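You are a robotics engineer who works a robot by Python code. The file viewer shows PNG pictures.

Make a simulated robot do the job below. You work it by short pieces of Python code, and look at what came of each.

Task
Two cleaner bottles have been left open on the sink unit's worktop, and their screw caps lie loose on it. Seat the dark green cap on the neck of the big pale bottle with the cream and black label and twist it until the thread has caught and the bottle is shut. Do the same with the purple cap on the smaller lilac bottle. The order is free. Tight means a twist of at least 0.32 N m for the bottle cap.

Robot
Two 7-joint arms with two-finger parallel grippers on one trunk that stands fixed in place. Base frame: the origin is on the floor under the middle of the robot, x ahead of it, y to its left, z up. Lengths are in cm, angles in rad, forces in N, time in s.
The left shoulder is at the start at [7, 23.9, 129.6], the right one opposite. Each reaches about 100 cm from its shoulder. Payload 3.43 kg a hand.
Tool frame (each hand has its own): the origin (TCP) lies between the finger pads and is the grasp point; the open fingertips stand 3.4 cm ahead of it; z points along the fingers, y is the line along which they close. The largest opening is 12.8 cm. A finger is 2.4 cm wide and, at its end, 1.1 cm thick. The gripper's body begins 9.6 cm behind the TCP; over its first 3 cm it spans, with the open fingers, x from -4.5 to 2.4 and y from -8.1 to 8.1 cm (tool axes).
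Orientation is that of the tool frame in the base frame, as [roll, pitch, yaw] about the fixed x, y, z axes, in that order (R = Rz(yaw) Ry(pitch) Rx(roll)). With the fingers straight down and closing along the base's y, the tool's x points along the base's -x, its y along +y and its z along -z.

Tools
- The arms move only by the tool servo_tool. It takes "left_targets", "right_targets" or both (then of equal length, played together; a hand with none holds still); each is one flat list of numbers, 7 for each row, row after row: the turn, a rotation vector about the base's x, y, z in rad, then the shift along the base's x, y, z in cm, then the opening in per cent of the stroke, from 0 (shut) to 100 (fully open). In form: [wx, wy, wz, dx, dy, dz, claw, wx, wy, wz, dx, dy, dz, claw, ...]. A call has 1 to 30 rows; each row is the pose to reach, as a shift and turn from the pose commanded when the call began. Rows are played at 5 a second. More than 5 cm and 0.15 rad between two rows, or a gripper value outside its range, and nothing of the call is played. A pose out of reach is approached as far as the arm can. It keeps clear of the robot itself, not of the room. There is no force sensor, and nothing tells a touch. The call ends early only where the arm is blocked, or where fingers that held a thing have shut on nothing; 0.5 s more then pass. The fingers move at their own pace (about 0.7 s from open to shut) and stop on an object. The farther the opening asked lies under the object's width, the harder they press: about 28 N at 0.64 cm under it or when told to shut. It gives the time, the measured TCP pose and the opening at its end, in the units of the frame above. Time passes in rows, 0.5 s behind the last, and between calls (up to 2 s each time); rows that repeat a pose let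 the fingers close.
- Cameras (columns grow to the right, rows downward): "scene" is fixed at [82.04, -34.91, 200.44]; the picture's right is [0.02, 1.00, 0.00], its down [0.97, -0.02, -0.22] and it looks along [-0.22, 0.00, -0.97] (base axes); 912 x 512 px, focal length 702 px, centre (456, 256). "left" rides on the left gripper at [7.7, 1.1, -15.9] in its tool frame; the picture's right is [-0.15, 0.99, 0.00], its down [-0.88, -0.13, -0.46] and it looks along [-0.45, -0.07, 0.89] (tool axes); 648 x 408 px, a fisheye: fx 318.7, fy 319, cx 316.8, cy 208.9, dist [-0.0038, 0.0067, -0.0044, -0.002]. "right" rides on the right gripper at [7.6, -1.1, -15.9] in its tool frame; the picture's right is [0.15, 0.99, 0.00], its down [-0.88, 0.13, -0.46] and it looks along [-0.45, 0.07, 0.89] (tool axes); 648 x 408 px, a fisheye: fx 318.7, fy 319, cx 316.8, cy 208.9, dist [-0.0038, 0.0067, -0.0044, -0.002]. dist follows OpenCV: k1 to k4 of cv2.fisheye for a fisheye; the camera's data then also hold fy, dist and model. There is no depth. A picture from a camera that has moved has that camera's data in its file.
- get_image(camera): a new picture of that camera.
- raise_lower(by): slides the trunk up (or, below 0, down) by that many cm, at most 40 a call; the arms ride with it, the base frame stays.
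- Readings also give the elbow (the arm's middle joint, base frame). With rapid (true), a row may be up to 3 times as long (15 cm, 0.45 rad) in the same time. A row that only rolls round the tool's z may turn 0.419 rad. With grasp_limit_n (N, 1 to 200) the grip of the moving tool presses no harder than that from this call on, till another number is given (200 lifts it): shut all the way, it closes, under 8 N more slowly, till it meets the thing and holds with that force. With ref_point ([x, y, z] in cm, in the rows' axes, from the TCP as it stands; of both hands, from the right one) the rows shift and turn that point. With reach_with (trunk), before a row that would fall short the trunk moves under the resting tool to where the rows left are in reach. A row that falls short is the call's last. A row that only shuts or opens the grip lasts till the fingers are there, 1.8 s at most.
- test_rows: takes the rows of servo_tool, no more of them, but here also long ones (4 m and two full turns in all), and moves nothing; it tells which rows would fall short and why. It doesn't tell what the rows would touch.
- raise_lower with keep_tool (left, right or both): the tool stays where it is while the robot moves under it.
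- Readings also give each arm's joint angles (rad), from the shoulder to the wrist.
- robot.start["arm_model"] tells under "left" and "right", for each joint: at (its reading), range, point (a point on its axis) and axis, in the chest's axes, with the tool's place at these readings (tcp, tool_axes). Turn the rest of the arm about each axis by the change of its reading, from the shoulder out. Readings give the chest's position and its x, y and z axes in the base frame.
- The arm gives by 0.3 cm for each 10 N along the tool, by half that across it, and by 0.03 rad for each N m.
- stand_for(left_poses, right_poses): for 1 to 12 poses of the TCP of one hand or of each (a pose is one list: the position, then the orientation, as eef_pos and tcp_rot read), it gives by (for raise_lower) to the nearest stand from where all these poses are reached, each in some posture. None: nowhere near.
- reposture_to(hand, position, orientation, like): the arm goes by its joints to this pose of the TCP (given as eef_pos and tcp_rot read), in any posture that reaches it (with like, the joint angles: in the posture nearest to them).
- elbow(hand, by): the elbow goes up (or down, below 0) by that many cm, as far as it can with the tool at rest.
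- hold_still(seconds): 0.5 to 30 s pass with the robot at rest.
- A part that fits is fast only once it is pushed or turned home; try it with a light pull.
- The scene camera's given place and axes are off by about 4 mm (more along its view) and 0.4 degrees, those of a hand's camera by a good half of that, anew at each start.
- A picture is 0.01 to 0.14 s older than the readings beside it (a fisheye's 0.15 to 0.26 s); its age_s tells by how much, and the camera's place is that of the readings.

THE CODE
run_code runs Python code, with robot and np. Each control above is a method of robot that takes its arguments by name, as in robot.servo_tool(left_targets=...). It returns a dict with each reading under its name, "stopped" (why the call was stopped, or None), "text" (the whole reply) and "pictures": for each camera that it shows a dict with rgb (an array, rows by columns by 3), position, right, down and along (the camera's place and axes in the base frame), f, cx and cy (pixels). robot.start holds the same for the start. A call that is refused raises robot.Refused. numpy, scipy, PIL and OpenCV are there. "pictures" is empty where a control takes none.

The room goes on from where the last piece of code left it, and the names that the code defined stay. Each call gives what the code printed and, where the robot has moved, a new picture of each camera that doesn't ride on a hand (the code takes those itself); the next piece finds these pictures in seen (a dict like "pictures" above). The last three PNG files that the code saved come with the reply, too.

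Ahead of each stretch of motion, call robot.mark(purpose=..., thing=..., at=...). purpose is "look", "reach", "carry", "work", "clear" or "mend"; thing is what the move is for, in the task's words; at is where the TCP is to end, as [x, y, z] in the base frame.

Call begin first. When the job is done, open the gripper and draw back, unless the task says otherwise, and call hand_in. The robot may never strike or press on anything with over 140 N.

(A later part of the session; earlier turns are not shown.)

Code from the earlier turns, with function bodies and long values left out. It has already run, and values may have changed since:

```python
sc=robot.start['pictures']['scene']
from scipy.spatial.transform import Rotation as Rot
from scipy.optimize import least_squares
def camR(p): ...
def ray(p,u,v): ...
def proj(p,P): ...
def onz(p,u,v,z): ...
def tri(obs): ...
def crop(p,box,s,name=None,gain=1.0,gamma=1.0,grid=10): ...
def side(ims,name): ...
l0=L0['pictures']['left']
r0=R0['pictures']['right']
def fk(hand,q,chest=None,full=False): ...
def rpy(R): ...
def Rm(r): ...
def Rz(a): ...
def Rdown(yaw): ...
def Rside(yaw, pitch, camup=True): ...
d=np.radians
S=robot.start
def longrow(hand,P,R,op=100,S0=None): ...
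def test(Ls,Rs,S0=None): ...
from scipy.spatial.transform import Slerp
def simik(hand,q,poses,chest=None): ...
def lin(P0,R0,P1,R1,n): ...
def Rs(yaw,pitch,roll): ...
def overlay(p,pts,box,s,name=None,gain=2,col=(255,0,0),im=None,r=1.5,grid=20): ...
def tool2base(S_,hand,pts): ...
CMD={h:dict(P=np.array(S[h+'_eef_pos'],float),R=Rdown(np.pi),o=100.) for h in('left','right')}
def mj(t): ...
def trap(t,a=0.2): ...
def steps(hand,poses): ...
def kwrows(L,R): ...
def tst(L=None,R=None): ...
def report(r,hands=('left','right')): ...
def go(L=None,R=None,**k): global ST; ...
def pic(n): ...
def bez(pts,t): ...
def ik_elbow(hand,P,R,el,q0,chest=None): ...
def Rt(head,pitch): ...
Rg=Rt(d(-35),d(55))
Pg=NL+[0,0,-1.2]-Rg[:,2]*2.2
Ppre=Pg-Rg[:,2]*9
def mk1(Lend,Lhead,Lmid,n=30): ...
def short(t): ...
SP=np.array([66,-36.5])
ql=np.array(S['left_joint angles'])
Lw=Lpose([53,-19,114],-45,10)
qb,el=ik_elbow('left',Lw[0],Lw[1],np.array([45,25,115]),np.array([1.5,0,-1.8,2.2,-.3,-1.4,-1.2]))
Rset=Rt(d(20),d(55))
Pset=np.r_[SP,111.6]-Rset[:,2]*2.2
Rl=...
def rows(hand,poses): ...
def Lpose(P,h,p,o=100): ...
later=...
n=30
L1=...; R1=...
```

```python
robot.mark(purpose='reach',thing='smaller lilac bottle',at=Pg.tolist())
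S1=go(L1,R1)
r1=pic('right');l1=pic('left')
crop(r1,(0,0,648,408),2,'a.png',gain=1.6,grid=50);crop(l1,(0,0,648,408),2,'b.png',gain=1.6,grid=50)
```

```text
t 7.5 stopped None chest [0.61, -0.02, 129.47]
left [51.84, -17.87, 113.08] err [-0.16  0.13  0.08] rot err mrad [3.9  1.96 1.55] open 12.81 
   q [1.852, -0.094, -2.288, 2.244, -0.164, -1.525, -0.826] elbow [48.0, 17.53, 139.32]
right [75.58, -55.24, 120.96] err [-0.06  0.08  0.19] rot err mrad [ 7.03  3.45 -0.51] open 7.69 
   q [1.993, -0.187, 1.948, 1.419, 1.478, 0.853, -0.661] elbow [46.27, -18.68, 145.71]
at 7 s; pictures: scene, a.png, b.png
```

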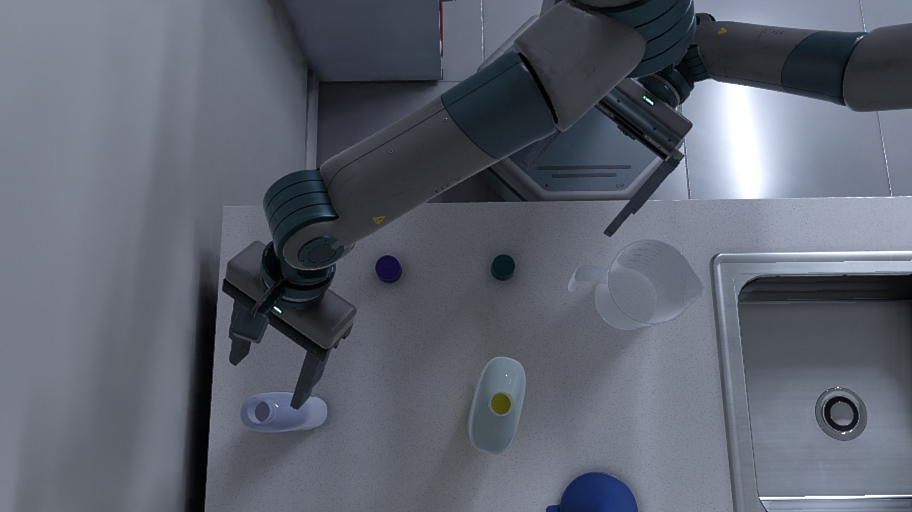

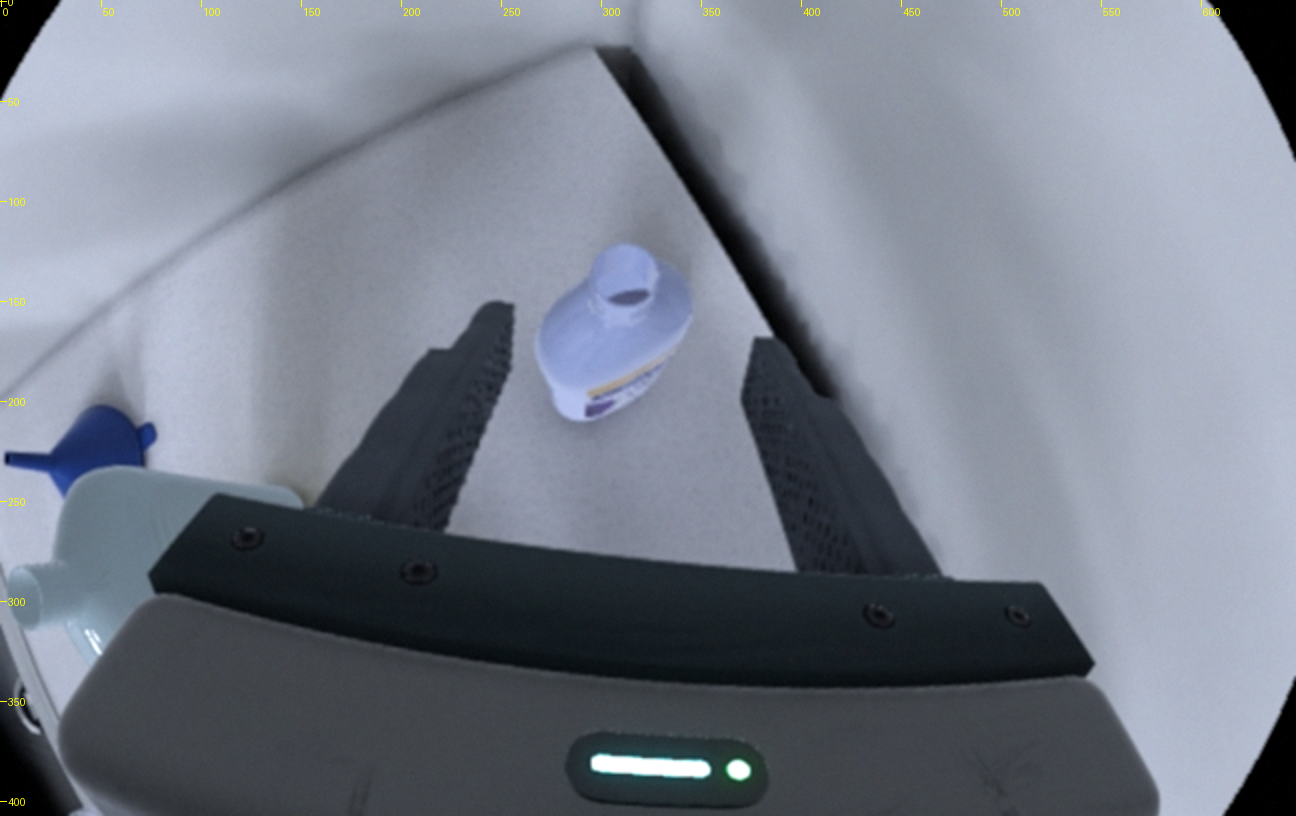

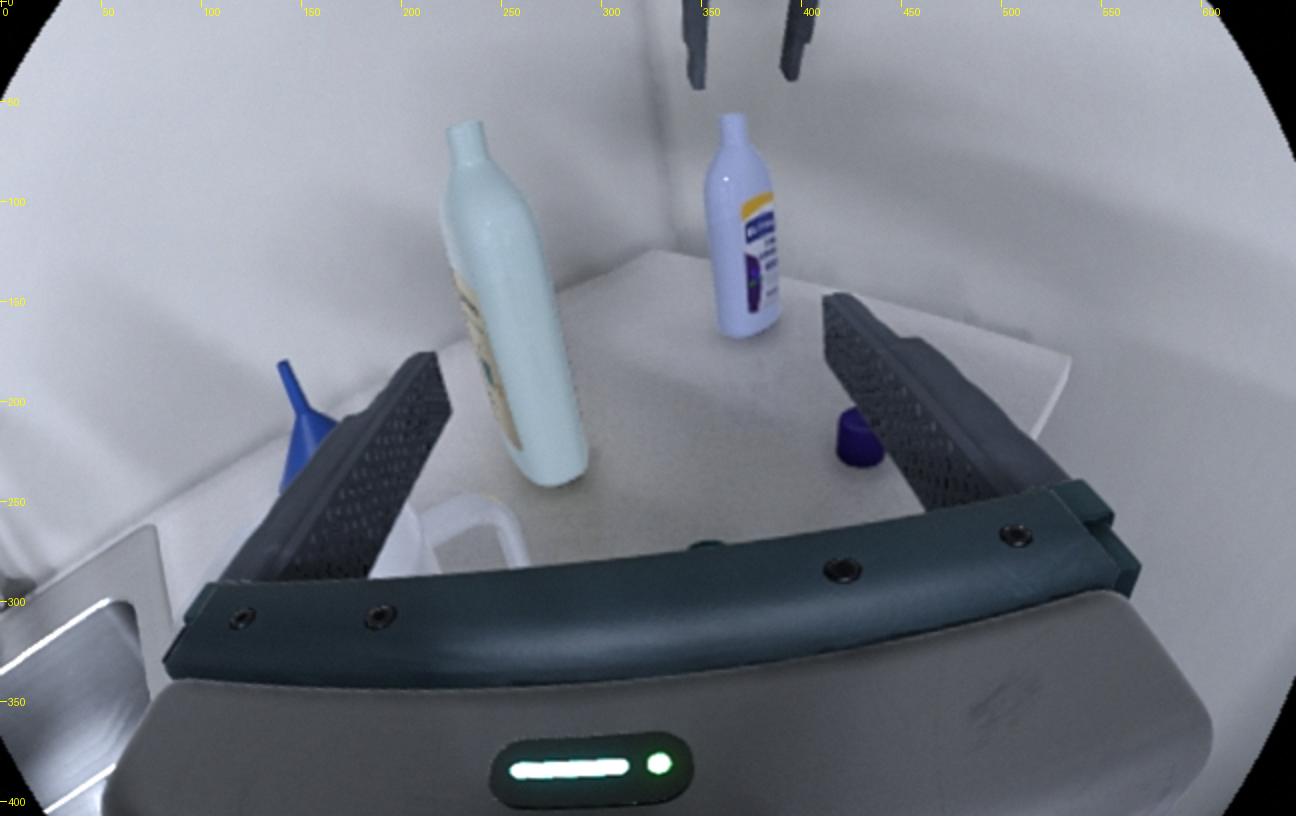

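```python
def pic(n,k=4):
    ps=[robot.get_image(camera=n)['pictures'][n] for _ in range(k)]
    p=dict(ps[-1]); p['rgb']=np.mean([q['rgb'] for q in ps],0); return p
r1=pic('right');l1=pic('left');s1=pic('scene')
def enh(p,box,s,grid=10,lo=1,hi=99.5):
    a=p['rgb'].astype(float); sub=a[box[1]:box[3],box[0]:box[2]]; l,h=np.percentile(sub,[lo,hi])
    return crop(np.clip((a-l)/(h-l),0,1)*255,box,s,grid=grid)
side([enh(r1,(285,112,340,172),12),enh(r1,(0,270,55,330),12)],'a.png')
side([enh(l1,(210,50,260,100),12),enh(l1,(335,30,410,80),12)],'b.png')
side([enh(r1,(230,142,275,197),10),enh(r1,(358,160,403,215),10),enh(s1,(222,335,312,425),7)],'c.png')
```

```text
at 7 s; pictures: a.png, b.png, c.png
```

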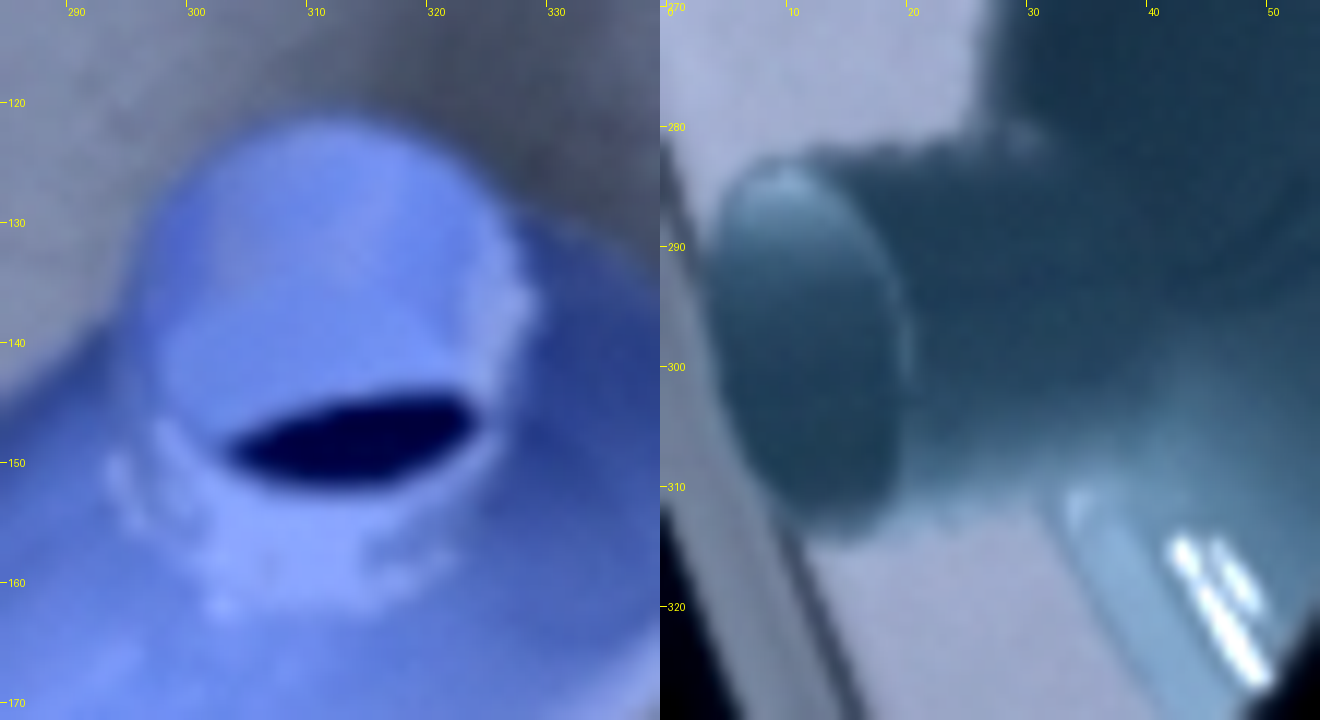

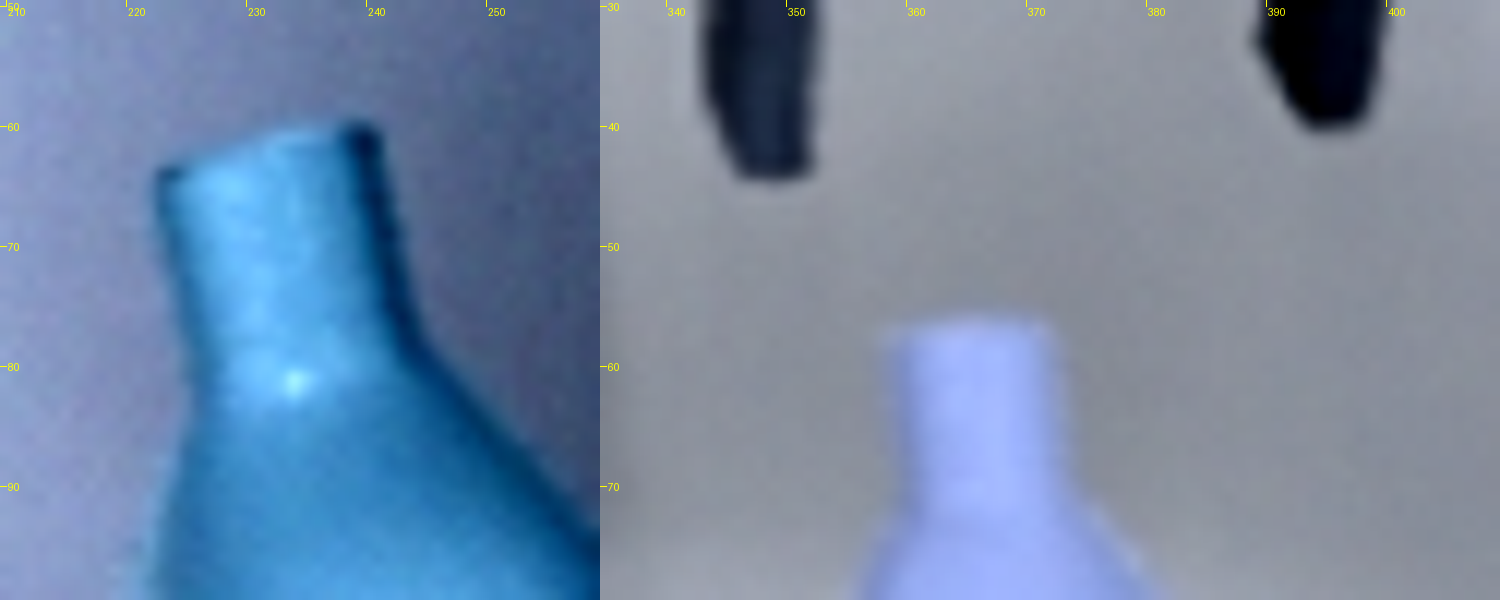

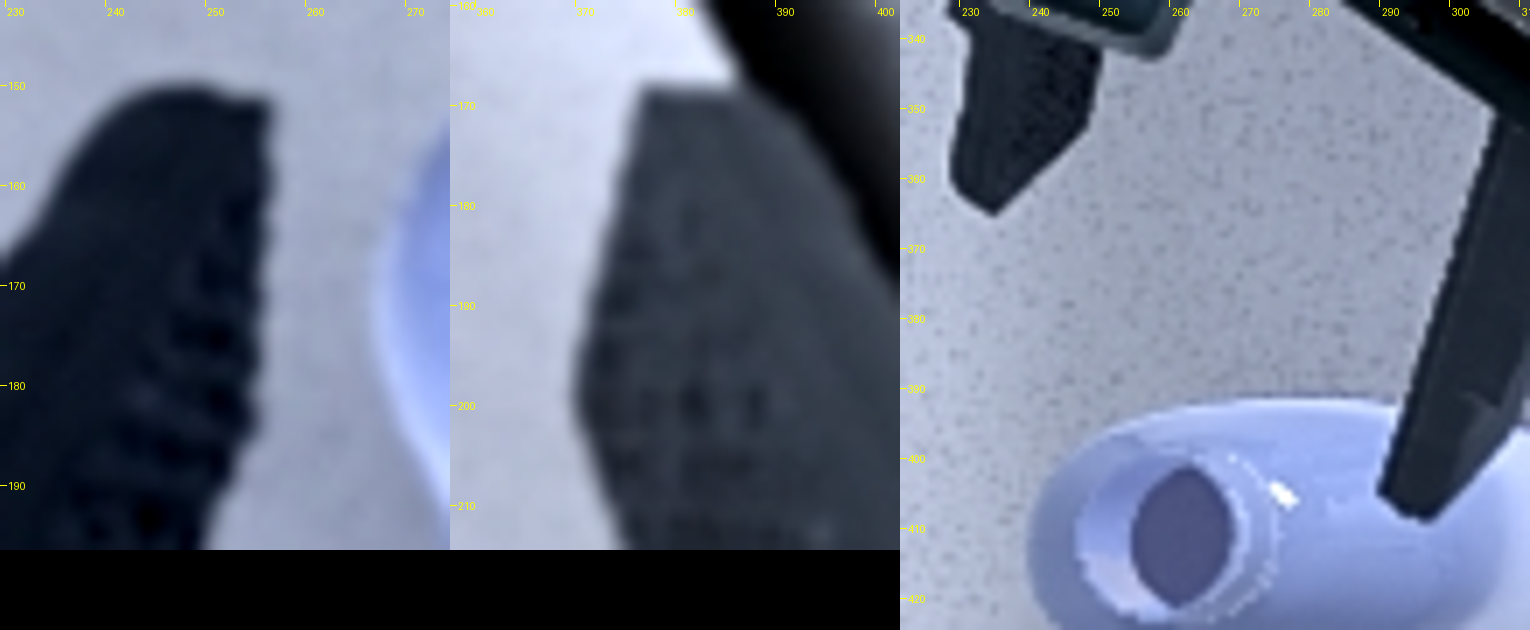

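```python
VIEW={'s':(sc,'scene',None),'r0':(r0,'right',S),'l0':(l0,'left',S),'r1':(r1,'right',S1),'l1':(l1,'left',S1)}
FT=[('r0',1,-1,218.7,147.2),('r0',-1,-1,218.3,179.5),('r0',1,1,412.6,173.7),('r0',-1,1,404.3,204.3),
    ('r1',1,-1,256.7,151.3),('r1',-1,-1,255.3,183.5),('r1',1,1,376.5,168.2),('r1',-1,1,369.8,200),
    ('l0',1,-1,217.3,175.5),('l0',-1,-1,225.3,205.5),('l0',1,1,411.2,147.8),('l0',-1,1,411.7,179.3)]
OBS={'nl':[('s',258.3,411.3),('r1',311.8,137.3),('l1',365.3,56.9)],
     'nb':[('s',501,403.6),('r1',11.9,298.7),('l1',231.7,62)],
     'c1':[('s',222.7,205.7),('r0',181.8,103.5),('l1',535.5,178)],
     'cp':[('s',388.1,268.5),('r0',311.8,177)],
     'cg':[('s',502.5,267),('l0',224.8,149.6)]}
XT=[('s',S1,'right',1,1,235,365.2),('s',S1,'right',1,-1,289.7,405)]
CAL={k:np.zeros(6) for k in('scene','left','right')}
def calp(p,cam,S_,c=None,dv=None):
    c=CAL[cam] if c is None else c
    q=dict(p); R=camR(p); U,_,V=np.linalg.svd(R); R=U@V
    q['position']=np.array(p['position'])+R@c[:3]; R=R@Rot.from_rotvec(c[3:]).as_matrix()
    if dv is not None: q['position']=q['position']+dv[:3]; R=Rot.from_rotvec(dv[3:]).as_matrix()@R
    q['right'],q['down'],q['along']=R.T; return q
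def ba(verbose=True):
    names=list(OBS); vs=[v for v in VIEW if v!='s']
    X0=np.concatenate([tri([(VIEW[v][0],a,b) for v,a,b in OBS[k]])[0] for k in names])
    def unpack(x):
        c={k:x[6*i:6*i+6] for i,k in enumerate(('scene','left','right'))}
        g=x[18:21]; dv={v:x[21+6*i:27+6*i] for i,v in enumerate(vs)}; X=x[21+6*len(vs):].reshape(-1,3)
        return c,g,dv,X
    def f(x,show=False):
        c,g,dv,X=unpack(x); cp={v:calp(*VIEW[v],c[VIEW[v][1]],dv.get(v)) for v in VIEW}; res=[]
        tip=lambda S_,h,sx,sy: tool2base(S_,h,[[sx*(1.2+g[0]),sy*(S_[h+'_opening']/2+g[1]),3.4+g[2]]])
        for v,sx,sy,a,b in FT:
            p,h,S_=VIEW[v]; e=proj(calp(p,h,S_,c[h]),tip(S_,h,sx,sy))[0]-[a,b]; res+=list(e/.6)
        for v,S_,h,sx,sy,a,b in XT:
            e=proj(cp[v],tip(S_,h,sx,sy))[0]-[a,b]; res+=list(e/1.)
        if show: print('tips',np.array(res))
        for k,P in zip(names,X):
            es=[proj(cp[v],P)[0]-[a,b] for v,a,b in OBS[k]]; res+=list(np.ravel(es)/.6)
            if show: print(k,P,np.ravel(es))
        res+=list(c['scene']/[.3,.3,.6,.005,.005,.005])+list(c['left']/[.2,.2,.3,.003,.003,.003])+list(c['right']/[.2,.2,.3,.003,.003,.003])+list(g/[.1,.08,.08])
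        for v in vs: res+=list(dv[v]/[.06,.06,.06,.002,.002,.002])
        return np.array(res)
    s=least_squares(f,np.r_[np.zeros(21+6*len(vs)),X0],x_scale='jac')
    c,g,dv,X=unpack(s.x); f(s.x,verbose); CAL.update(c)
    sd=np.sqrt(np.diag(np.linalg.inv(s.jac.T@s.jac)))
    print({k:(v[:3],v[3:]*1000) for k,v in c.items()},'g',g,'cost',s.cost); print('sd',dict(zip(names,sd[21+6*len(vs):].reshape(-1,3))))
    return dict(zip(names,X))
PT=ba()
c1=calp(*VIEW['l1'])
def onvert(p,u,v,xy):
    o,dd=ray(p,u,v); nrm=np.r_[np.array(xy[:2])-o[:2],0]; nrm/=np.linalg.norm(nrm)
    P=o+dd*((np.r_[xy[:2],0]-o)@nrm)/(dd@nrm); return np.array([(P[:2]-xy[:2])@[nrm[1],-nrm[0]],P[2]])
print('lilac',[onvert(c1,u,v,PT['nl']) for u,v in((358.5,57),(372,56.5),(359.5,71.5),(373.3,70),(351.5,92),(386,92),(370,168))])
print('big',[onvert(c1,u,v,PT['nb']) for u,v in((222.4,64),(241.2,60.2),(225.2,82),(244.5,77),(219.5,105),(267,105))])
```

```text
tips [ 0.9  -5.82 -0.21 -6.13 -0.97 -4.78 -1.11 -5.58  0.51  5.84 -1.18  6.22
  1.46  5.28  0.43  4.1  -0.53 -0.45  0.54 -0.33 -0.59 -0.31  0.45  0.91
 -0.12  0.06  0.07 -0.16]
nl [ 80.85 -58.33 114.55] [ 0.1   0.32  0.19  0.2  -0.12 -0.18]
nb [ 80.4  -29.68 119.24] [-0.02 -0.22 -0.19 -0.14  0.1   0.17]
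c1 [ 47.81 -72.07  91.21] [ 0.13 -0.14 -0.26  0.57  0.37  0.32]
cp [ 58.94 -45.1   92.65] [-0.18  0.04  0.23 -0.02]
cg [ 58.91 -27.12  92.43] [ 0.01  0.01 -0.01 -0.  ]
{'scene': (array([ 0.04, -0.04,  0.14]), array([ 1.46,  0.31, -2.88])), 'left': (array([-0.  ,  0.02, -0.14]), array([-1.14,  2.16,  2.74])), 'right': (array([ 0.23,  0.14, -0.09]), array([-2.98, -0.99,  0.84]))} g [-0.05  0.12 -0.03] cost 132.89541861538046
sd {'nl': array([0.08, 0.09, 0.2 ]), 'nb': array([0.09, 0.1 , 0.13]), 'c1': array([0.12, 0.19, 0.28]), 'cp': array([0.13, 0.12, 0.37]), 'cg': array([0.15, 0.14, 0.5 ])}
lilac [array([ -1.41, 114.7 ]), array([  1.24, 114.57]), array([ -1.54, 111.71]), array([  1.22, 111.8 ]), array([ -3.61, 107.58]), array([  3.38, 107.04]), array([-1.24, 89.89])]
big [array([ -1.38, 119.39]), array([  1.26, 119.26]), array([ -1.57, 116.78]), array([  1.21, 116.79]), array([ -3.14, 113.76]), array([  3.48, 111.99])]
at 7 s; pictures: none, as the robot has not moved
```

```python
def orth(R): U,_,V=np.linalg.svd(R); return U@V
CT={}
for h,p in(('left',l0),('right',r0)):
    R=Rm(S[h+'_tcp_rot']); CT[h]=(R.T@(p['position']-np.array(S[h+'_eef_pos'])),R.T@orth(camR(p))); print(CT[h])
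def pose_of(p,h):
    R=orth(camR(p))@CT[h][1].T; return p['position']-R@CT[h][0],R
def state_of(p,h,op):
    P,R=pose_of(p,h); return {h+'_eef_pos':P,h+'_tcp_rot':rpy(R),h+'_opening':op}
def perr(p,h):
    P,R=pose_of(p,h); print(h,'now',P,'err',P-CMD[h]['P'],'mrad',1000*Rot.from_matrix(R@CMD[h]['R'].T).as_rotvec())
perr(r1,'right');perr(l1,'left')
VIEW['r1']=(r1,'right',state_of(r1,'right',7.69));VIEW['l1']=(l1,'left',state_of(l1,'left',12.81))
XT=[('s',VIEW['r1'][2],'right',1,1,235,365.2),('s',VIEW['r1'][2],'right',1,-1,289.7,405)]
PT=ba()
c1=calp(*VIEW['l1'])
print('lilac',[onvert(c1,u,v,PT['nl']) for u,v in((358.5,57),(372,56.5),(359.5,71.5),(373.3,70),(351.5,92),(386,92),(370,168))])
print('big',[onvert(c1,u,v,PT['nb']) for u,v in((222.4,64),(241.2,60.2),(225.2,82),(244.5,77),(219.5,105),(267,105))])
```

```text
(array([  7.52,   1.17, -16.03]), array([[-0.15, -0.88, -0.45],
       [ 0.99, -0.13, -0.07],
       [-0.  , -0.46,  0.89]]))
(array([  7.43,  -1.18, -16.27]), array([[ 0.15, -0.88, -0.45],
       [ 0.99,  0.13,  0.07],
       [-0.  , -0.45,  0.89]]))
right now [ 76.02 -55.42 120.9 ] err [ 0.38 -0.11  0.12] mrad [ 6.83  2.28 -3.24]
left now [ 52.11 -17.91 113.23] err [0.11 0.09 0.23] mrad [ 1.88 -0.82  2.74]
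tips [ 0.75 -0.24 -0.24 -0.6   0.31  0.96 -0.02  0.01  0.73  0.17 -1.15  0.43
  0.41  0.09 -0.64 -1.19 -0.52 -0.39  0.56 -0.41 -0.54 -0.35  0.49  0.75
 -0.06  0.95 -0.61  0.54]
nl [ 81.14 -58.51 114.3 ] [ 0.26  0.16  0.28  0.05 -0.22 -0.09]
nb [ 80.66 -29.73 119.11] [-0.07 -0.34 -0.18 -0.2  -0.01  0.18]
c1 [ 47.92 -72.38  90.78] [ 0.2  -0.35 -0.48  0.86  0.35  0.53]
cp [ 59.09 -45.24  92.1 ] [-0.07  0.02  0.09 -0.01]
cg [ 59.1  -27.18  92.21] [-0.06 -0.05  0.09  0.05]
{'scene': (array([-0.03,  0.16, -0.13]), array([ 1.05,  0.17, -4.05])), 'left': (array([ 0.  ,  0.01, -0.11]), array([-2.78,  1.69,  3.03])), 'right': (array([ 0.21, -0.1 ,  0.02]), array([-3.97, -1.14,  0.63]))} g [-0.06  0.08 -0.11] cost 15.511689529522421
sd {'nl': array([0.08, 0.09, 0.2 ]), 'nb': array([0.09, 0.1 , 0.13]), 'c1': array([0.12, 0.19, 0.28]), 'cp': array([0.13, 0.12, 0.37]), 'cg': array([0.15, 0.14, 0.5 ])}
lilac [array([ -1.33, 114.54]), array([  1.33, 114.42]), array([ -1.46, 111.54]), array([  1.31, 111.63]), array([ -3.55, 107.39]), array([  3.48, 106.84]), array([-1.17, 89.6 ])]
big [array([ -1.32, 119.3 ]), array([  1.33, 119.16]), array([ -1.52, 116.68]), array([  1.28, 116.68]), array([ -3.09, 113.64]), array([  3.56, 111.85])]
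at 7 s; pictures: none, as the robot has not moved
```

```python
CN={'left':np.array([7.7,1.1,-15.9]),'right':np.array([7.6,-1.1,-15.9])}
def delta(p,h,S_):
    R=Rm(S_[h+'_tcp_rot']); Pf,Rf=fk(h,S_[h+'_joint angles'],S_['chest position'])
    print(h,'cam-based minus reading',p['position']-R@CN[h]-S_[h+'_eef_pos'],' fk minus reading',Pf-S_[h+'_eef_pos'],1000*Rot.from_matrix(Rf@R.T).as_rotvec())
for p,h,S_ in((r0,'right',S),(r1,'right',S1),(l0,'left',S),(l1,'left',S1)): delta(p,h,S_)
g=robot.get_image(camera='right'); print({k:v for k,v in g.items() if k!='pictures'}); print([robot.get_image(camera='right')['pictures']['right']['position'] for _ in range(3)])
print(S1['text'])
```

```text
right cam-based minus reading [ 0.17 -0.08  0.37]  fk minus reading [-0.33  0.09  0.3 ] [ 0.51 -3.56  0.52]
right cam-based minus reading [0.19 0.09 0.14]  fk minus reading [-0.43  0.24  0.23] [-2.23 -4.83 -2.25]
left cam-based minus reading [0.18 0.07 0.13]  fk minus reading [-0.43  0.26  0.17] [-0.52 -2.66 -0.79]
left cam-based minus reading [ 0.08  0.01 -0.07]  fk minus reading [-0.33  0.18  0.15] [-1.63 -5.96 -0.29]
{'stopped': None, 'text': 'taken', 'taken': ''}
[array([ 74.09, -52.71, 138.51]), array([ 74.09, -52.71, 138.51]), array([ 74.09, -52.71, 138.51])]
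t: 7.5
left_eef_pos: [51.84, -17.87, 113.08]
left_tcp_rot: [-3.127, -1.462, -0.746]
left_opening: 12.81
left_joint angles: [1.852, -0.094, -2.288, 2.244, -0.164, -1.525, -0.826]
left_elbow: [48.0, 17.53, 139.32]
right_eef_pos: [75.58, -55.24, 120.96]
right_tcp_rot: [-3.137, -0.604, -0.614]
right_opening: 7.69
right_joint angles: [1.993, -0.187, 1.948, 1.419, 1.478, 0.853, -0.661]
right_elbow: [46.27, -18.68, 145.71]
left joints allow a turn about the tool's z of: [0.873, -4.538]
right joints allow a turn about the tool's z of: [3.665, -2.793]
trunk travel left (down, up): [-77.6, 16.4]
chest position: [0.61, -0.02, 129.47]
chest axes: [[1.0, 0.0, -0.0045], [0.0, 1.0, 0.001], [0.0045, -0.001, 1.0]]
at 7 s; pictures: none, as the robot has not moved
```

```python
CR={h:orth(sum(Rm(S_[h+'_tcp_rot']).T@orth(camR(p)) for p,S_ in v)) for h,v in(('right',((r0,S),(r1,S1))),('left',((l0,S),(l1,S1))))}
CT={h:(CN[h],CR[h]) for h in CN}
def view(p,h,S_):
    Pc,Rc=pose_of(p,h); R=orth(Rc+Rm(S_[h+'_tcp_rot'])); P=(p['position']-R@CN[h]+np.array(S_[h+'_eef_pos']))/2
    q=dict(p); q['position']=P+R@CN[h]; q['right'],q['down'],q['along']=(R@CR[h]).T
    return (q,h,{h+'_eef_pos':P,h+'_tcp_rot':rpy(R),h+'_opening':S_[h+'_opening']})
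VIEW.update(r0=view(r0,'right',S),l0=view(l0,'left',S),r1=view(r1,'right',S1),l1=view(l1,'left',S1))
XT=[('s',VIEW['r1'][2],'right',1,1,235,365.2),('s',VIEW['r1'][2],'right',1,-1,289.7,405)]
PT=ba(); print(VIEW['r1'][2],CMD['right']['P'])
NL=PT['nl']
Pg=np.r_[NL[:2],113.5]-Rg[:,2]*2.5
Rset=Rt(d(20),d(55)); Pset=np.r_[SP,113.5]-Rset[:,2]*2.5
for yw in (1.2,1.5,1.8,2.1):
    Rl=[(Pg,Rg,60),(Pg+[0,0,3],Rg,60),(Pset+[0,0,3],Rset,60),(Pset,Rset,60),(Pset-6*Rset[:,2],Rset,60),([57,-44,116],Rdown(1.),60),([58.9,-45.3,104],Rdown(yw),60),([58.9,-45.3,94],Rdown(yw),60),([58.9,-45.3,120],Rdown(yw),60),([66,-36.5,120],Rdown(yw),60),([66,-36.5,114],Rdown(yw),60),([59,-27.2,110],Rdown(yw-.5),60),([59,-27.2,94],Rdown(yw-.5),60)]
    Ll=[(CMD['left']['P'],CMD['left']['R'],100)]*9+later[:2]+[Lpose([52,-5,116],-30,10)]*2
    print(yw,short(tst(Ll,Rl)[0]))
ps=[];prev=(CMD['right']['P'],CMD['right']['R'])
for P,R,o in Rl: ps+=lin(*prev,P,R,6);prev=(np.array(P),R)
for o in simik('right',S1['right_joint angles'],ps)[5::6]:print(*o)
```

```text
tips [ 0.4  -0.08 -0.57 -0.34  0.49  0.84  0.19 -0.05  0.78  0.31 -1.1   0.66
  0.32 -0.01 -0.7  -1.21 -0.3  -0.35  0.71 -0.39 -0.6  -0.13  0.47  0.97
  0.01  0.67 -0.54  0.12]
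nl [ 80.86 -58.34 114.25] [ 0.19  0.16  0.21  0.06 -0.15 -0.09]
nb [ 80.36 -29.65 119.02] [ 0.   -0.42 -0.   -0.28 -0.17  0.01]
c1 [ 47.82 -72.14  90.89] [ 0.17 -0.15 -0.33  0.58  0.37  0.33]
cp [ 58.94 -45.11  92.41] [-0.22  0.05  0.27 -0.02]
cg [ 58.96 -27.12  92.55] [ 0.06  0.06 -0.1  -0.05]
{'scene': (array([ 0.01, -0.04,  0.26]), array([ 1.19,  0.63, -4.74])), 'left': (array([ 0.13,  0.23, -0.01]), array([-1.53,  1.13,  2.54])), 'right': (array([ 0.06,  0.17, -0.04]), array([-3.48,  0.7 ,  0.62]))} g [-0.06  0.06 -0.01] cost 11.270048346177616
sd {'nl': array([0.08, 0.09, 0.2 ]), 'nb': array([0.09, 0.1 , 0.13]), 'c1': array([0.12, 0.19, 0.28]), 'cp': array([0.13, 0.12, 0.37]), 'cg': array([0.15, 0.14, 0.5 ])}
{'right_eef_pos': array([ 75.68, -55.2 , 121.03]), 'right_tcp_rot': [-3.136847474717783, -0.6042671074107483, -0.6147684913546929], 'right_opening': 7.69} [ 75.64 -55.32 120.77]
1.2 right hand would fall short: row 12, 13 (row 12: the arm would meet the robot's body; short by 6.9 cm and 0.297 rad; AP)
1.5 right hand would fall short: row 12, 13 (row 12: the arm would meet the robot's body; short by 6.9 cm and 0.297 rad; AP)
1.8 right hand would fall short: row 12, 13 (row 12: the arm would meet the robot's body; short by 6.9 cm and 0.297 rad; AP)
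2.1 right hand would fall short: row 7, 8, 9, 12, 13 (row 7: joint 3, 7 at its end; short by 0.6 cm and 0.052 rad; AP)
[ 1.86 -0.09  1.96  1.2   1.48  0.81 -0.56] [ 48.55 -23.17 140.77]
[ 1.89 -0.09  1.93  1.19  1.44  0.85 -0.53] [ 48.15 -23.16 142.17]
[ 2.24 -0.29  2.22  1.95  1.71  1.16 -1.96] [ 40.97 -14.05 154.12]
[ 2.2  -0.28  2.24  1.96  1.77  1.15 -2.02] [ 42.15 -14.51 152.59]
[ 2.3  -0.28  2.18  2.02  1.67  1.19 -2.01] [ 39.64 -14.55 156.04]
[ 2.11 -0.28  2.05  1.74  1.08  1.21 -2.24] [ 43.79 -14.62 149.91]
[ 2.04 -0.13  2.32  1.69  1.07  0.91 -3.3 ] [ 46.26 -20.58 146.91]
[ 1.89 -0.08  2.41  1.64  1.19  0.78 -3.36] [ 48.57 -22.82 140.67]
[ 2.24 -0.19  2.18  1.62  0.88  1.18 -3.18] [ 41.66 -18.31 154.48]
[ 2.17 -0.3   2.22  1.45  0.92  1.27 -2.95] [ 42.49 -13.55 151.63]
[ 2.11 -0.3   2.26  1.5   0.97  1.17 -2.99] [ 43.95 -13.57 149.09]
[ 2.13 -0.56  2.29  1.84  1.18  1.1  -2.6 ] [ 40.    -3.05 147.73]
[ 1.88 -0.5   2.4   1.79  1.4   0.87 -2.71] [ 44.65  -5.28 138.99]
at 7 s; pictures: scene
```

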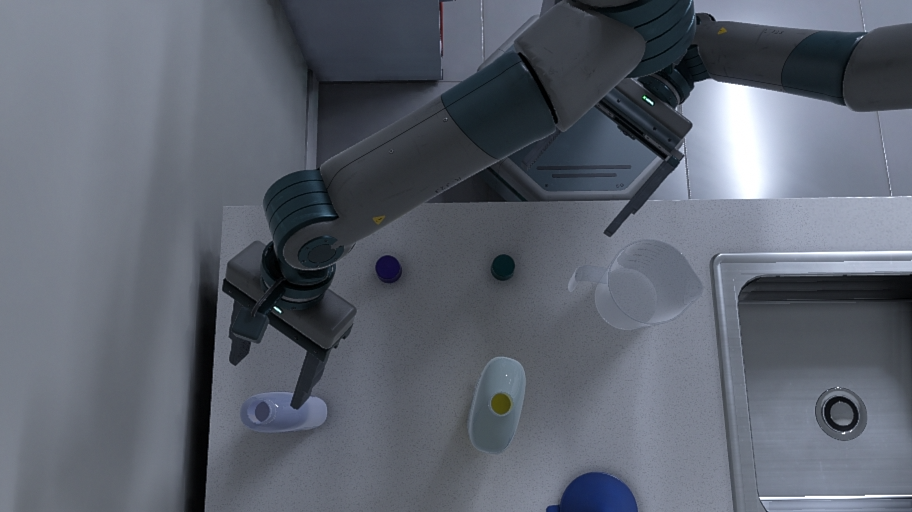

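```python
def swivel(hand,q,ang_steps,chest=None):
    P,R=fk(hand,q,chest); q=np.array(q,float); out=[]; nv0=None
    for i in range(ang_steps):
        p,T,pts,ax=fk(hand,q,chest,True); J=np.r_[np.cross(ax,p-pts).T/30,ax.T]; nv=np.linalg.svd(J)[2][-1]
        if nv[2]>0: nv=-nv
        q,el=simik(hand,q+0.05*nv,[(P,R)],chest)[0]; out.append((q.copy(),el))
    return out
for pit in (62,70):
    Rg=Rt(d(-35),d(pit)); Pg=np.r_[NL[:2],113.4]-Rg[:,2]*2.4
    Rset=Rt(d(20),d(pit)); Pset=np.r_[SP,113.4]-Rset[:,2]*2.4
    o=simik('right',S1['right_joint angles'],lin(CMD['right']['P'],CMD['right']['R'],Pg,Rg,8))[-1]; print(pit,*o)
    sw=swivel('right',o[0],90); k=int(np.argmin([e[2] for q,e in sw]))
    for q,e in sw[:k:10]+[sw[k]]: print('  ',q,e)
    for kk in (k-6,k):
        ps=[];prev=(Pg,Rg)
        for P,R in [(Pg+[0,0,3],Rg),(Pset+[0,0,3],Rset),(Pset,Rset),([57,-44,116],Rdown(1.)),([58.9,-45.3,94],Rdown(3)),([66,-36.5,120],Rdown(3))]: ps+=lin(*prev,P,R,8);prev=(np.array(P),R)
        for o in simik('right',sw[kk][0],ps)[7::8]:print(*o)
```

```text
62 [ 1.84 -0.02  1.92  1.04  1.35  0.97 -0.4 ] [ 48.71 -26.05 139.96]
   [ 1.83 -0.03  1.89  1.04  1.38  0.99 -0.4 ] [ 48.84 -25.87 139.47]
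   [ 1.68 -0.05  1.57  1.04  1.67  1.18 -0.41] [ 49.78 -25.   134.12]
   [ 1.52 -0.02  1.24  1.04  1.96  1.37 -0.36] [ 49.97 -25.92 128.58]
   [ 1.38  0.05  0.92  1.04  2.24  1.54 -0.26] [ 49.35 -28.57 123.62]
   [ 1.28  0.16  0.61  1.04  2.55  1.67 -0.12] [ 48.01 -32.59 119.94]
   [1.21 0.3  0.32 1.04 2.86 1.75 0.05] [ 46.15 -37.38 117.98]
   [1.18 0.38 0.14 1.04 3.06 1.77 0.17] [ 44.9  -40.36 117.69]
[1.26 0.3  0.3  1.02 2.85 1.78 0.05] [ 46.67 -37.59 120.16]
[ 0.98  0.14  0.33  1.87  3.3   2.45 -0.54] [ 43.98 -30.86 108.77]
[ 0.92  0.13  0.35  1.88  3.31  2.41 -0.56] [ 42.6  -30.52 106.39]
[ 0.96  0.43  0.09  1.74  3.56  2.72 -1.03] [ 40.66 -42.15 110.05]
[ 0.62  0.75 -0.32  1.64  4.04  2.   -2.69] [ 28.17 -52.37 105.38]
[ 1.22  0.53 -0.42  1.45  4.09  2.42 -2.55] [ 43.47 -44.4  119.65]
[1.24 0.39 0.12 1.02 3.05 1.8  0.16] [ 45.47 -40.47 119.86]
[ 0.95  0.26  0.22  1.87  3.56  2.41 -0.32] [ 42.46 -35.47 108.2 ]
[ 0.88  0.25  0.23  1.88  3.55  2.36 -0.33] [ 40.97 -35.32 105.84]
[ 0.96  0.52 -0.    1.74  3.82  2.67 -0.81] [ 39.25 -45.25 110.84]
[ 0.66  0.82 -0.43  1.64  4.13  1.93 -2.63] [ 27.89 -54.26 107.51]
[ 1.25  0.58 -0.51  1.45  4.2   2.36 -2.5 ] [ 42.83 -46.02 120.88]
70 [ 1.81  0.08  1.89  0.79  1.24  1.16 -0.23] [ 48.51 -30.57 138.76]
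   [ 1.8   0.08  1.86  0.79  1.27  1.18 -0.24] [ 48.61 -30.45 138.39]
   [ 1.68  0.07  1.54  0.79  1.6   1.33 -0.26] [ 49.33 -29.92 134.43]
   [ 1.56  0.09  1.21  0.79  1.92  1.48 -0.23] [ 49.47 -30.73 130.38]
   [ 1.46  0.15  0.88  0.79  2.24  1.61 -0.15] [ 49.   -32.78 126.84]
   [ 1.37  0.24  0.56  0.79  2.57  1.72 -0.04] [ 48.   -35.78 124.27]
   [1.33 0.35 0.25 0.79 2.91 1.77 0.1 ] [ 46.61 -39.28 122.96]
   [1.31 0.41 0.09 0.79 3.08 1.78 0.17] [ 45.84 -41.09 122.81]
[1.39 0.34 0.27 0.76 2.87 1.79 0.08] [ 47.03 -39.08 125.41]
[ 1.03  0.16  0.26  1.76  3.25  2.51 -0.54] [ 44.83 -31.49 110.59]
[ 0.97  0.15  0.27  1.78  3.25  2.47 -0.55] [ 43.59 -31.22 108.22]
[ 0.96  0.43  0.1   1.74  3.54  2.73 -1.05] [ 40.75 -41.96 110.01]
[ 0.62  0.75 -0.31  1.64  4.03  2.01 -2.7 ] [ 28.2  -52.23 105.23]
[ 1.22  0.53 -0.41  1.45  4.08  2.42 -2.56] [ 43.51 -44.28 119.57]
[1.38 0.41 0.08 0.76 3.07 1.8  0.17] [ 46.17 -41.11 125.19]
[ 1.01  0.27  0.15  1.76  3.51  2.48 -0.32] [ 43.59 -35.68 110.32]
[ 0.94  0.27  0.15  1.78  3.51  2.43 -0.33] [ 42.27 -35.61 107.97]
[ 0.96  0.52  0.01  1.74  3.81  2.67 -0.83] [ 39.35 -45.04 110.77]
[ 0.66  0.82 -0.42  1.64  4.12  1.93 -2.64] [ 27.9  -54.16 107.39]
[ 1.25  0.58 -0.51  1.45  4.19  2.36 -2.5 ] [ 42.86 -45.93 120.8 ]
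at 7 s; pictures: none, as the robot has not moved
```

```python
def ik_q3(P,R,q3,chest=None):
    def f(q):
        p,T=fk('right',q,chest); return np.r_[(p-P),30*Rot.from_matrix(R@T.T).as_rotvec(),10*(q[2]-q3)]
    q=least_squares(f,[2.1,-.2,q3,1.6,1,1,-1.5]).x; return q,fk('right',q,chest,True)[2][3]
for up in (0,6,12):
    ch=np.array([.6,0,129.5+up])
    for P in ([59,-27.2,94],[59,-27.2,100],[59,-27.2,110],[62,-35,110],[66,-36.5,116],[66,-35,126],[80.4,-29.7,121]):
        print(up,P,*ik_q3(np.array(P),Rdown(0.8),2.5,ch))
Rg=Rt(d(-35),d(55)); Pg=np.r_[NL[:2],113.4]-Rg[:,2]*2.5
Rset=Rt(d(20),d(55)); Pset=np.r_[SP,113.4]-Rset[:,2]*2.5
yw=1.8
Rl=[(Pg,Rg,60),(Pset,Rset,60),([57,-44,116],Rdown(1.),60),([58.9,-45.3,94],Rdown(yw),60),([58.9,-45.3,120],Rdown(yw),60),([66,-36.5,116],Rdown(yw),60)]+[([66,-36.5,116],Rdown(yw-a),60) for a in (1,2,3,4,5,5.5)]
print(short(tst(None,Rl)[0]))
ps=[];prev=(CMD['right']['P'],CMD['right']['R'])
for P,R,o in Rl: ps+=lin(*prev,P,R,6);prev=(np.array(P),R)
for o in simik('right',S1['right_joint angles'],ps)[5::6]:print(*o)
```

```text
0 [59, -27.2, 94] [ 1.93 -0.44  2.5   1.79  1.33  0.78 -1.89] [ 44.99  -7.26 141.05]
0 [59, -27.2, 100] [ 2.05 -0.45  2.5   1.83  1.22  0.83 -1.83] [ 43.16  -6.86 145.5 ]
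0 [59, -27.2, 110] [ 2.25 -0.45  2.5   1.84  1.02  0.94 -1.7 ] [ 39.39  -6.79 152.12]
0 [62, -35, 110] [ 2.21 -0.25  2.5   1.69  0.86  0.91 -1.67] [ 42.25 -15.23 152.65]
0 [66, -36.5, 116] [ 2.25 -0.18  2.5   1.48  0.7   1.05 -1.52] [ 41.74 -18.04 154.24]
0 [66, -35, 126] [ 2.38 -0.19  2.5   1.39  0.59  1.23 -1.42] [ 38.32 -17.66 158.37]
0 [80.4, -29.7, 121] [ 1.98 -0.08  2.5   0.6   0.61  1.5  -1.07] [ 47.38 -22.39 144.34]
6 [59, -27.2, 94] [ 1.81 -0.43  2.5   1.73  1.42  0.73 -1.93] [ 46.39  -7.93 142.37]
6 [59, -27.2, 100] [ 1.93 -0.44  2.5   1.79  1.33  0.78 -1.89] [ 44.99  -7.26 147.05]
6 [59, -27.2, 110] [ 2.13 -0.46  2.5   1.84  1.14  0.87 -1.78] [ 41.74  -6.75 154.28]
6 [62, -35, 110] [ 2.11 -0.25  2.5   1.69  0.97  0.84 -1.75] [ 44.53 -15.2  154.73]
6 [66, -36.5, 116] [ 2.16 -0.19  2.5   1.51  0.79  0.96 -1.58] [ 43.81 -17.8  156.98]
6 [66, -35, 126] [ 2.31 -0.21  2.5   1.46  0.66  1.12 -1.47] [ 40.2  -17.01 162.03]
6 [80.4, -29.7, 121] [ 1.94 -0.11  2.5   0.71  0.64  1.37 -1.11] [ 47.92 -21.18 148.6 ]
12 [59, -27.2, 94] [ 1.69 -0.4   2.5   1.64  1.49  0.68 -1.95] [ 47.3   -8.9  143.52]
12 [59, -27.2, 100] [ 1.81 -0.43  2.5   1.73  1.42  0.73 -1.93] [ 46.39  -7.93 148.37]
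12 [59, -27.2, 110] [ 2.01 -0.45  2.5   1.82  1.26  0.81 -1.85] [ 43.82  -6.96 156.05]
12 [62, -35, 110] [ 1.99 -0.25  2.5   1.67  1.09  0.78 -1.82] [ 46.5  -15.35 156.35]
12 [66, -36.5, 116] [ 2.06 -0.19  2.5   1.52  0.88  0.89 -1.64] [ 45.77 -17.77 159.19]
12 [66, -35, 126] [ 2.22 -0.22  2.5   1.51  0.75  1.02 -1.53] [ 42.24 -16.61 165.13]
12 [80.4, -29.7, 121] [ 1.88 -0.12  2.5   0.75  0.68  1.28 -1.14] [ 48.65 -20.66 151.92]
every row is in reach
[ 1.86 -0.09  1.96  1.2   1.48  0.81 -0.56] [ 48.56 -23.17 140.72]
[ 2.18 -0.29  2.22  1.96  1.78  1.17 -2.01] [ 42.4  -14.14 152.04]
[ 2.09 -0.29  2.02  1.74  1.1   1.24 -2.25] [ 44.07 -14.26 149.22]
[ 1.83 -0.13  2.31  1.64  1.29  0.87 -3.11] [ 48.98 -20.63 138.5 ]
[ 2.18 -0.23  2.08  1.62  0.96  1.25 -2.93] [ 42.74 -16.96 152.54]
[ 2.08 -0.34  2.15  1.49  1.03  1.26 -2.72] [ 44.03 -12.26 148.18]
[ 2.   -0.38  2.01  1.49  1.14  1.36 -1.77] [ 44.84 -10.75 145.35]
[ 1.93 -0.4   1.89  1.48  1.22  1.44 -0.8 ] [ 45.43  -9.87 142.96]
[ 1.87 -0.42  1.79  1.48  1.29  1.5   0.17] [ 45.88  -9.36 140.96]
[ 1.82 -0.43  1.71  1.48  1.34  1.56  1.16] [ 46.23  -9.07 139.3 ]
[ 1.78 -0.43  1.65  1.49  1.38  1.6   2.15] [ 46.49  -8.93 137.91]
[ 1.77 -0.43  1.62  1.49  1.4   1.62  2.65] [ 46.6   -8.89 137.31]
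at 7 s; pictures: scene
```

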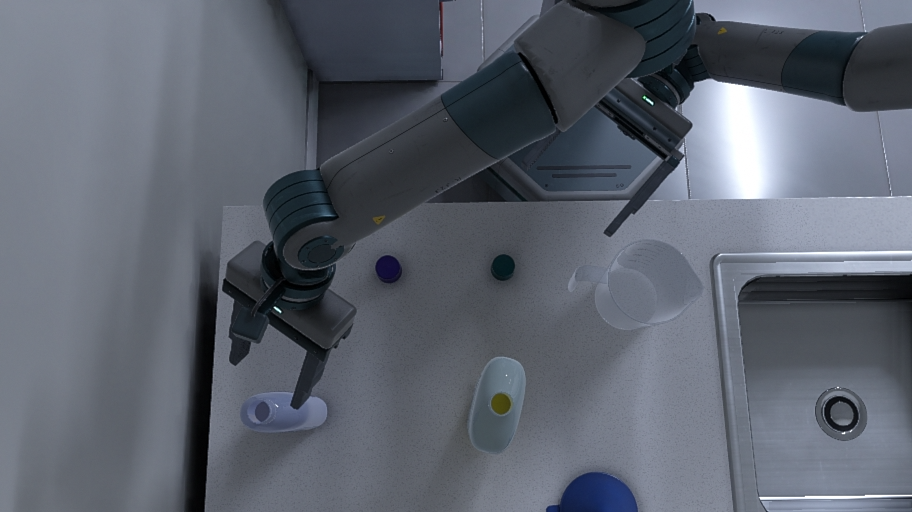

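```python
def Rx(a): return Rot.from_rotvec([a,0,0]).as_matrix()
for tilt in (0,2,4,7):
  for yw in (1.57,-1.57):
    Rq=Rx(d(tilt))@Rdown(yw)
    Rl=[([66,-44,116],Rdown(yw/2),60),([60,-36,102],Rq,60),([59,-27.2,98],Rq,60),([59,-27.2,94.5],Rq,60),([59,-28,97],Rq,60),([63,-36,108],Rq,60),([68,-34,126],Rq,60)]
    Ll=[Lpose([54,-5,116],-35,10)]*len(Rl)
    print(tilt,yw,short(tst(Ll,Rl)[0]))
```

```text
0 1.57 right hand would fall short: row 3, 4, 5 (row 3: the arm would meet the robot's body; short by 2.3 cm and 0.0 rad; AP)
0 -1.57 right hand would fall short: row 3, 4, 5 (row 3: the arm would meet the robot's body; short by 2.1 cm and 0.0 rad; AP)
2 1.57 right hand would fall short: row 3, 4, 5 (row 3: the arm would meet the robot's body; short by 1.1 cm and 0.0 rad; AP)
2 -1.57 right hand would fall short: row 3, 4, 5 (row 3: the arm would meet the robot's body; short by 1.2 cm and 0.0 rad; AP)
4 1.57 right hand would fall short: row 3 (row 3: the arm would meet the robot's body; short by 0.9 cm and 0.0 rad; AP)
4 -1.57 right hand would fall short: row 3 (row 3: the arm would meet the robot's body; short by 1.2 cm and 0.0 rad; AP)
7 1.57 every row is in reach
7 -1.57 every row is in reach
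at 7 s; pictures: scene
```

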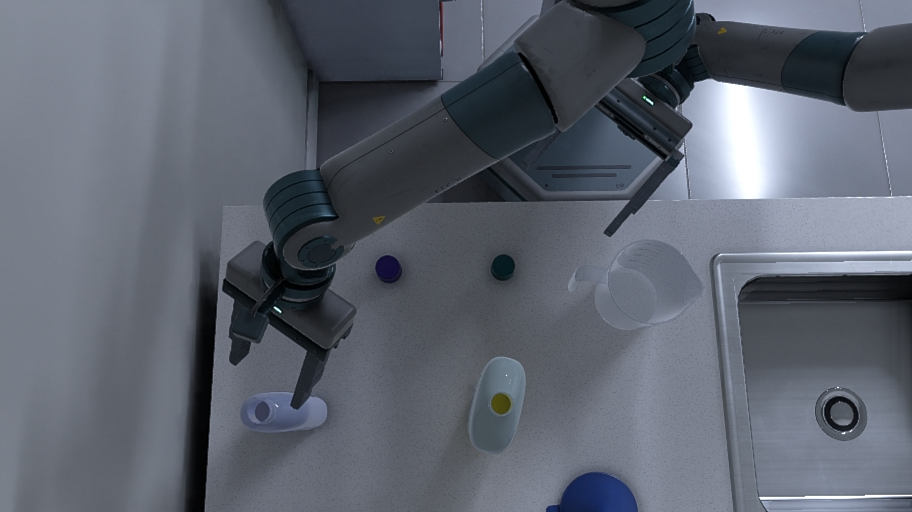

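```python
CMD['right']['P']=CMD['right']['P']+[0.05,0.08,0.22]; CMD['left']['P']=CMD['left']['P']+[0,0.08,0.05]
SP=np.array([73,-44.])
Rset=Rt(d(2),d(55)); Pset=np.r_[SP,113.4]-Rset[:,2]*2.5
yw=1.8
Lh=Lpose([71.8,-42.4,103.5],-52,8,70);Lp=Lpose([63.2,-31.4,106],-52,8,70);L0_=(CMD['left']['P'],CMD['left']['R'],100)
Rl=[(Pg,Rg,60),(Pset,Rset,60),([60,-45,116],Rdown(1.),60),([58.9,-45.3,94],Rdown(1.6),60),([60,-45.3,118],Rdown(yw),60),([73,-44,122],Rdown(yw),60),([73,-44,122],Rdown(yw),60)]+[([73,-44,116],Rdown(yw-a),60) for a in (0,2,4,5.5)]
t_=short(tst([L0_]*5+[Lp]+[Lh]*5,Rl)[0]);print(t_)
def seg(P0,R0,o0,P1,R1,o1,n,f=mj):
    s=Slerp([0,1],Rot.from_matrix([R0,R1]));P0=np.array(P0,float);P1=np.array(P1,float)
    return [(P0+(P1-P0)*float(f(t)),s(float(f(t))).as_matrix(),float(o0+(o1-o0)*f(t))) for t in np.linspace(0,1,n+1)[1:]]
def cur(h): return CMD[h]['P'].copy(),CMD[h]['R'],CMD[h]['o']
if t_.startswith('every'):
    R2=seg(*cur('right'),Pg,Rg,36,8)+[(Pg,Rg,36),(Pg,Rg,24),(Pg,Rg,0)]
    S2=go(None,R2)
    r2=pic('right');l2=pic('left')
    side([enh(r2,(250,120,380,250),6),enh(l2,(310,0,440,180),5)],'a.png')
```

```text
every row is in reach
t 10.3 stopped None chest [0.64, -0.04, 129.47]
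left [51.87, -17.87, 113.07] err [-0.13  0.05  0.02] rot err mrad [3.9  1.96 1.55] open 12.81 
   q [1.852, -0.094, -2.288, 2.246, -0.164, -1.527, -0.826] elbow [48.0, 17.53, 139.32]
right [79.8, -57.59, 115.35] err [ 0.11 -0.07 -0.1 ] rot err mrad [4.21 5.44 2.1 ] open 2.84 
   q [1.871, -0.096, 1.955, 1.229, 1.491, 0.817, -0.579] elbow [48.31, -22.93, 141.31]
at 10 s; pictures: scene, a.png
```

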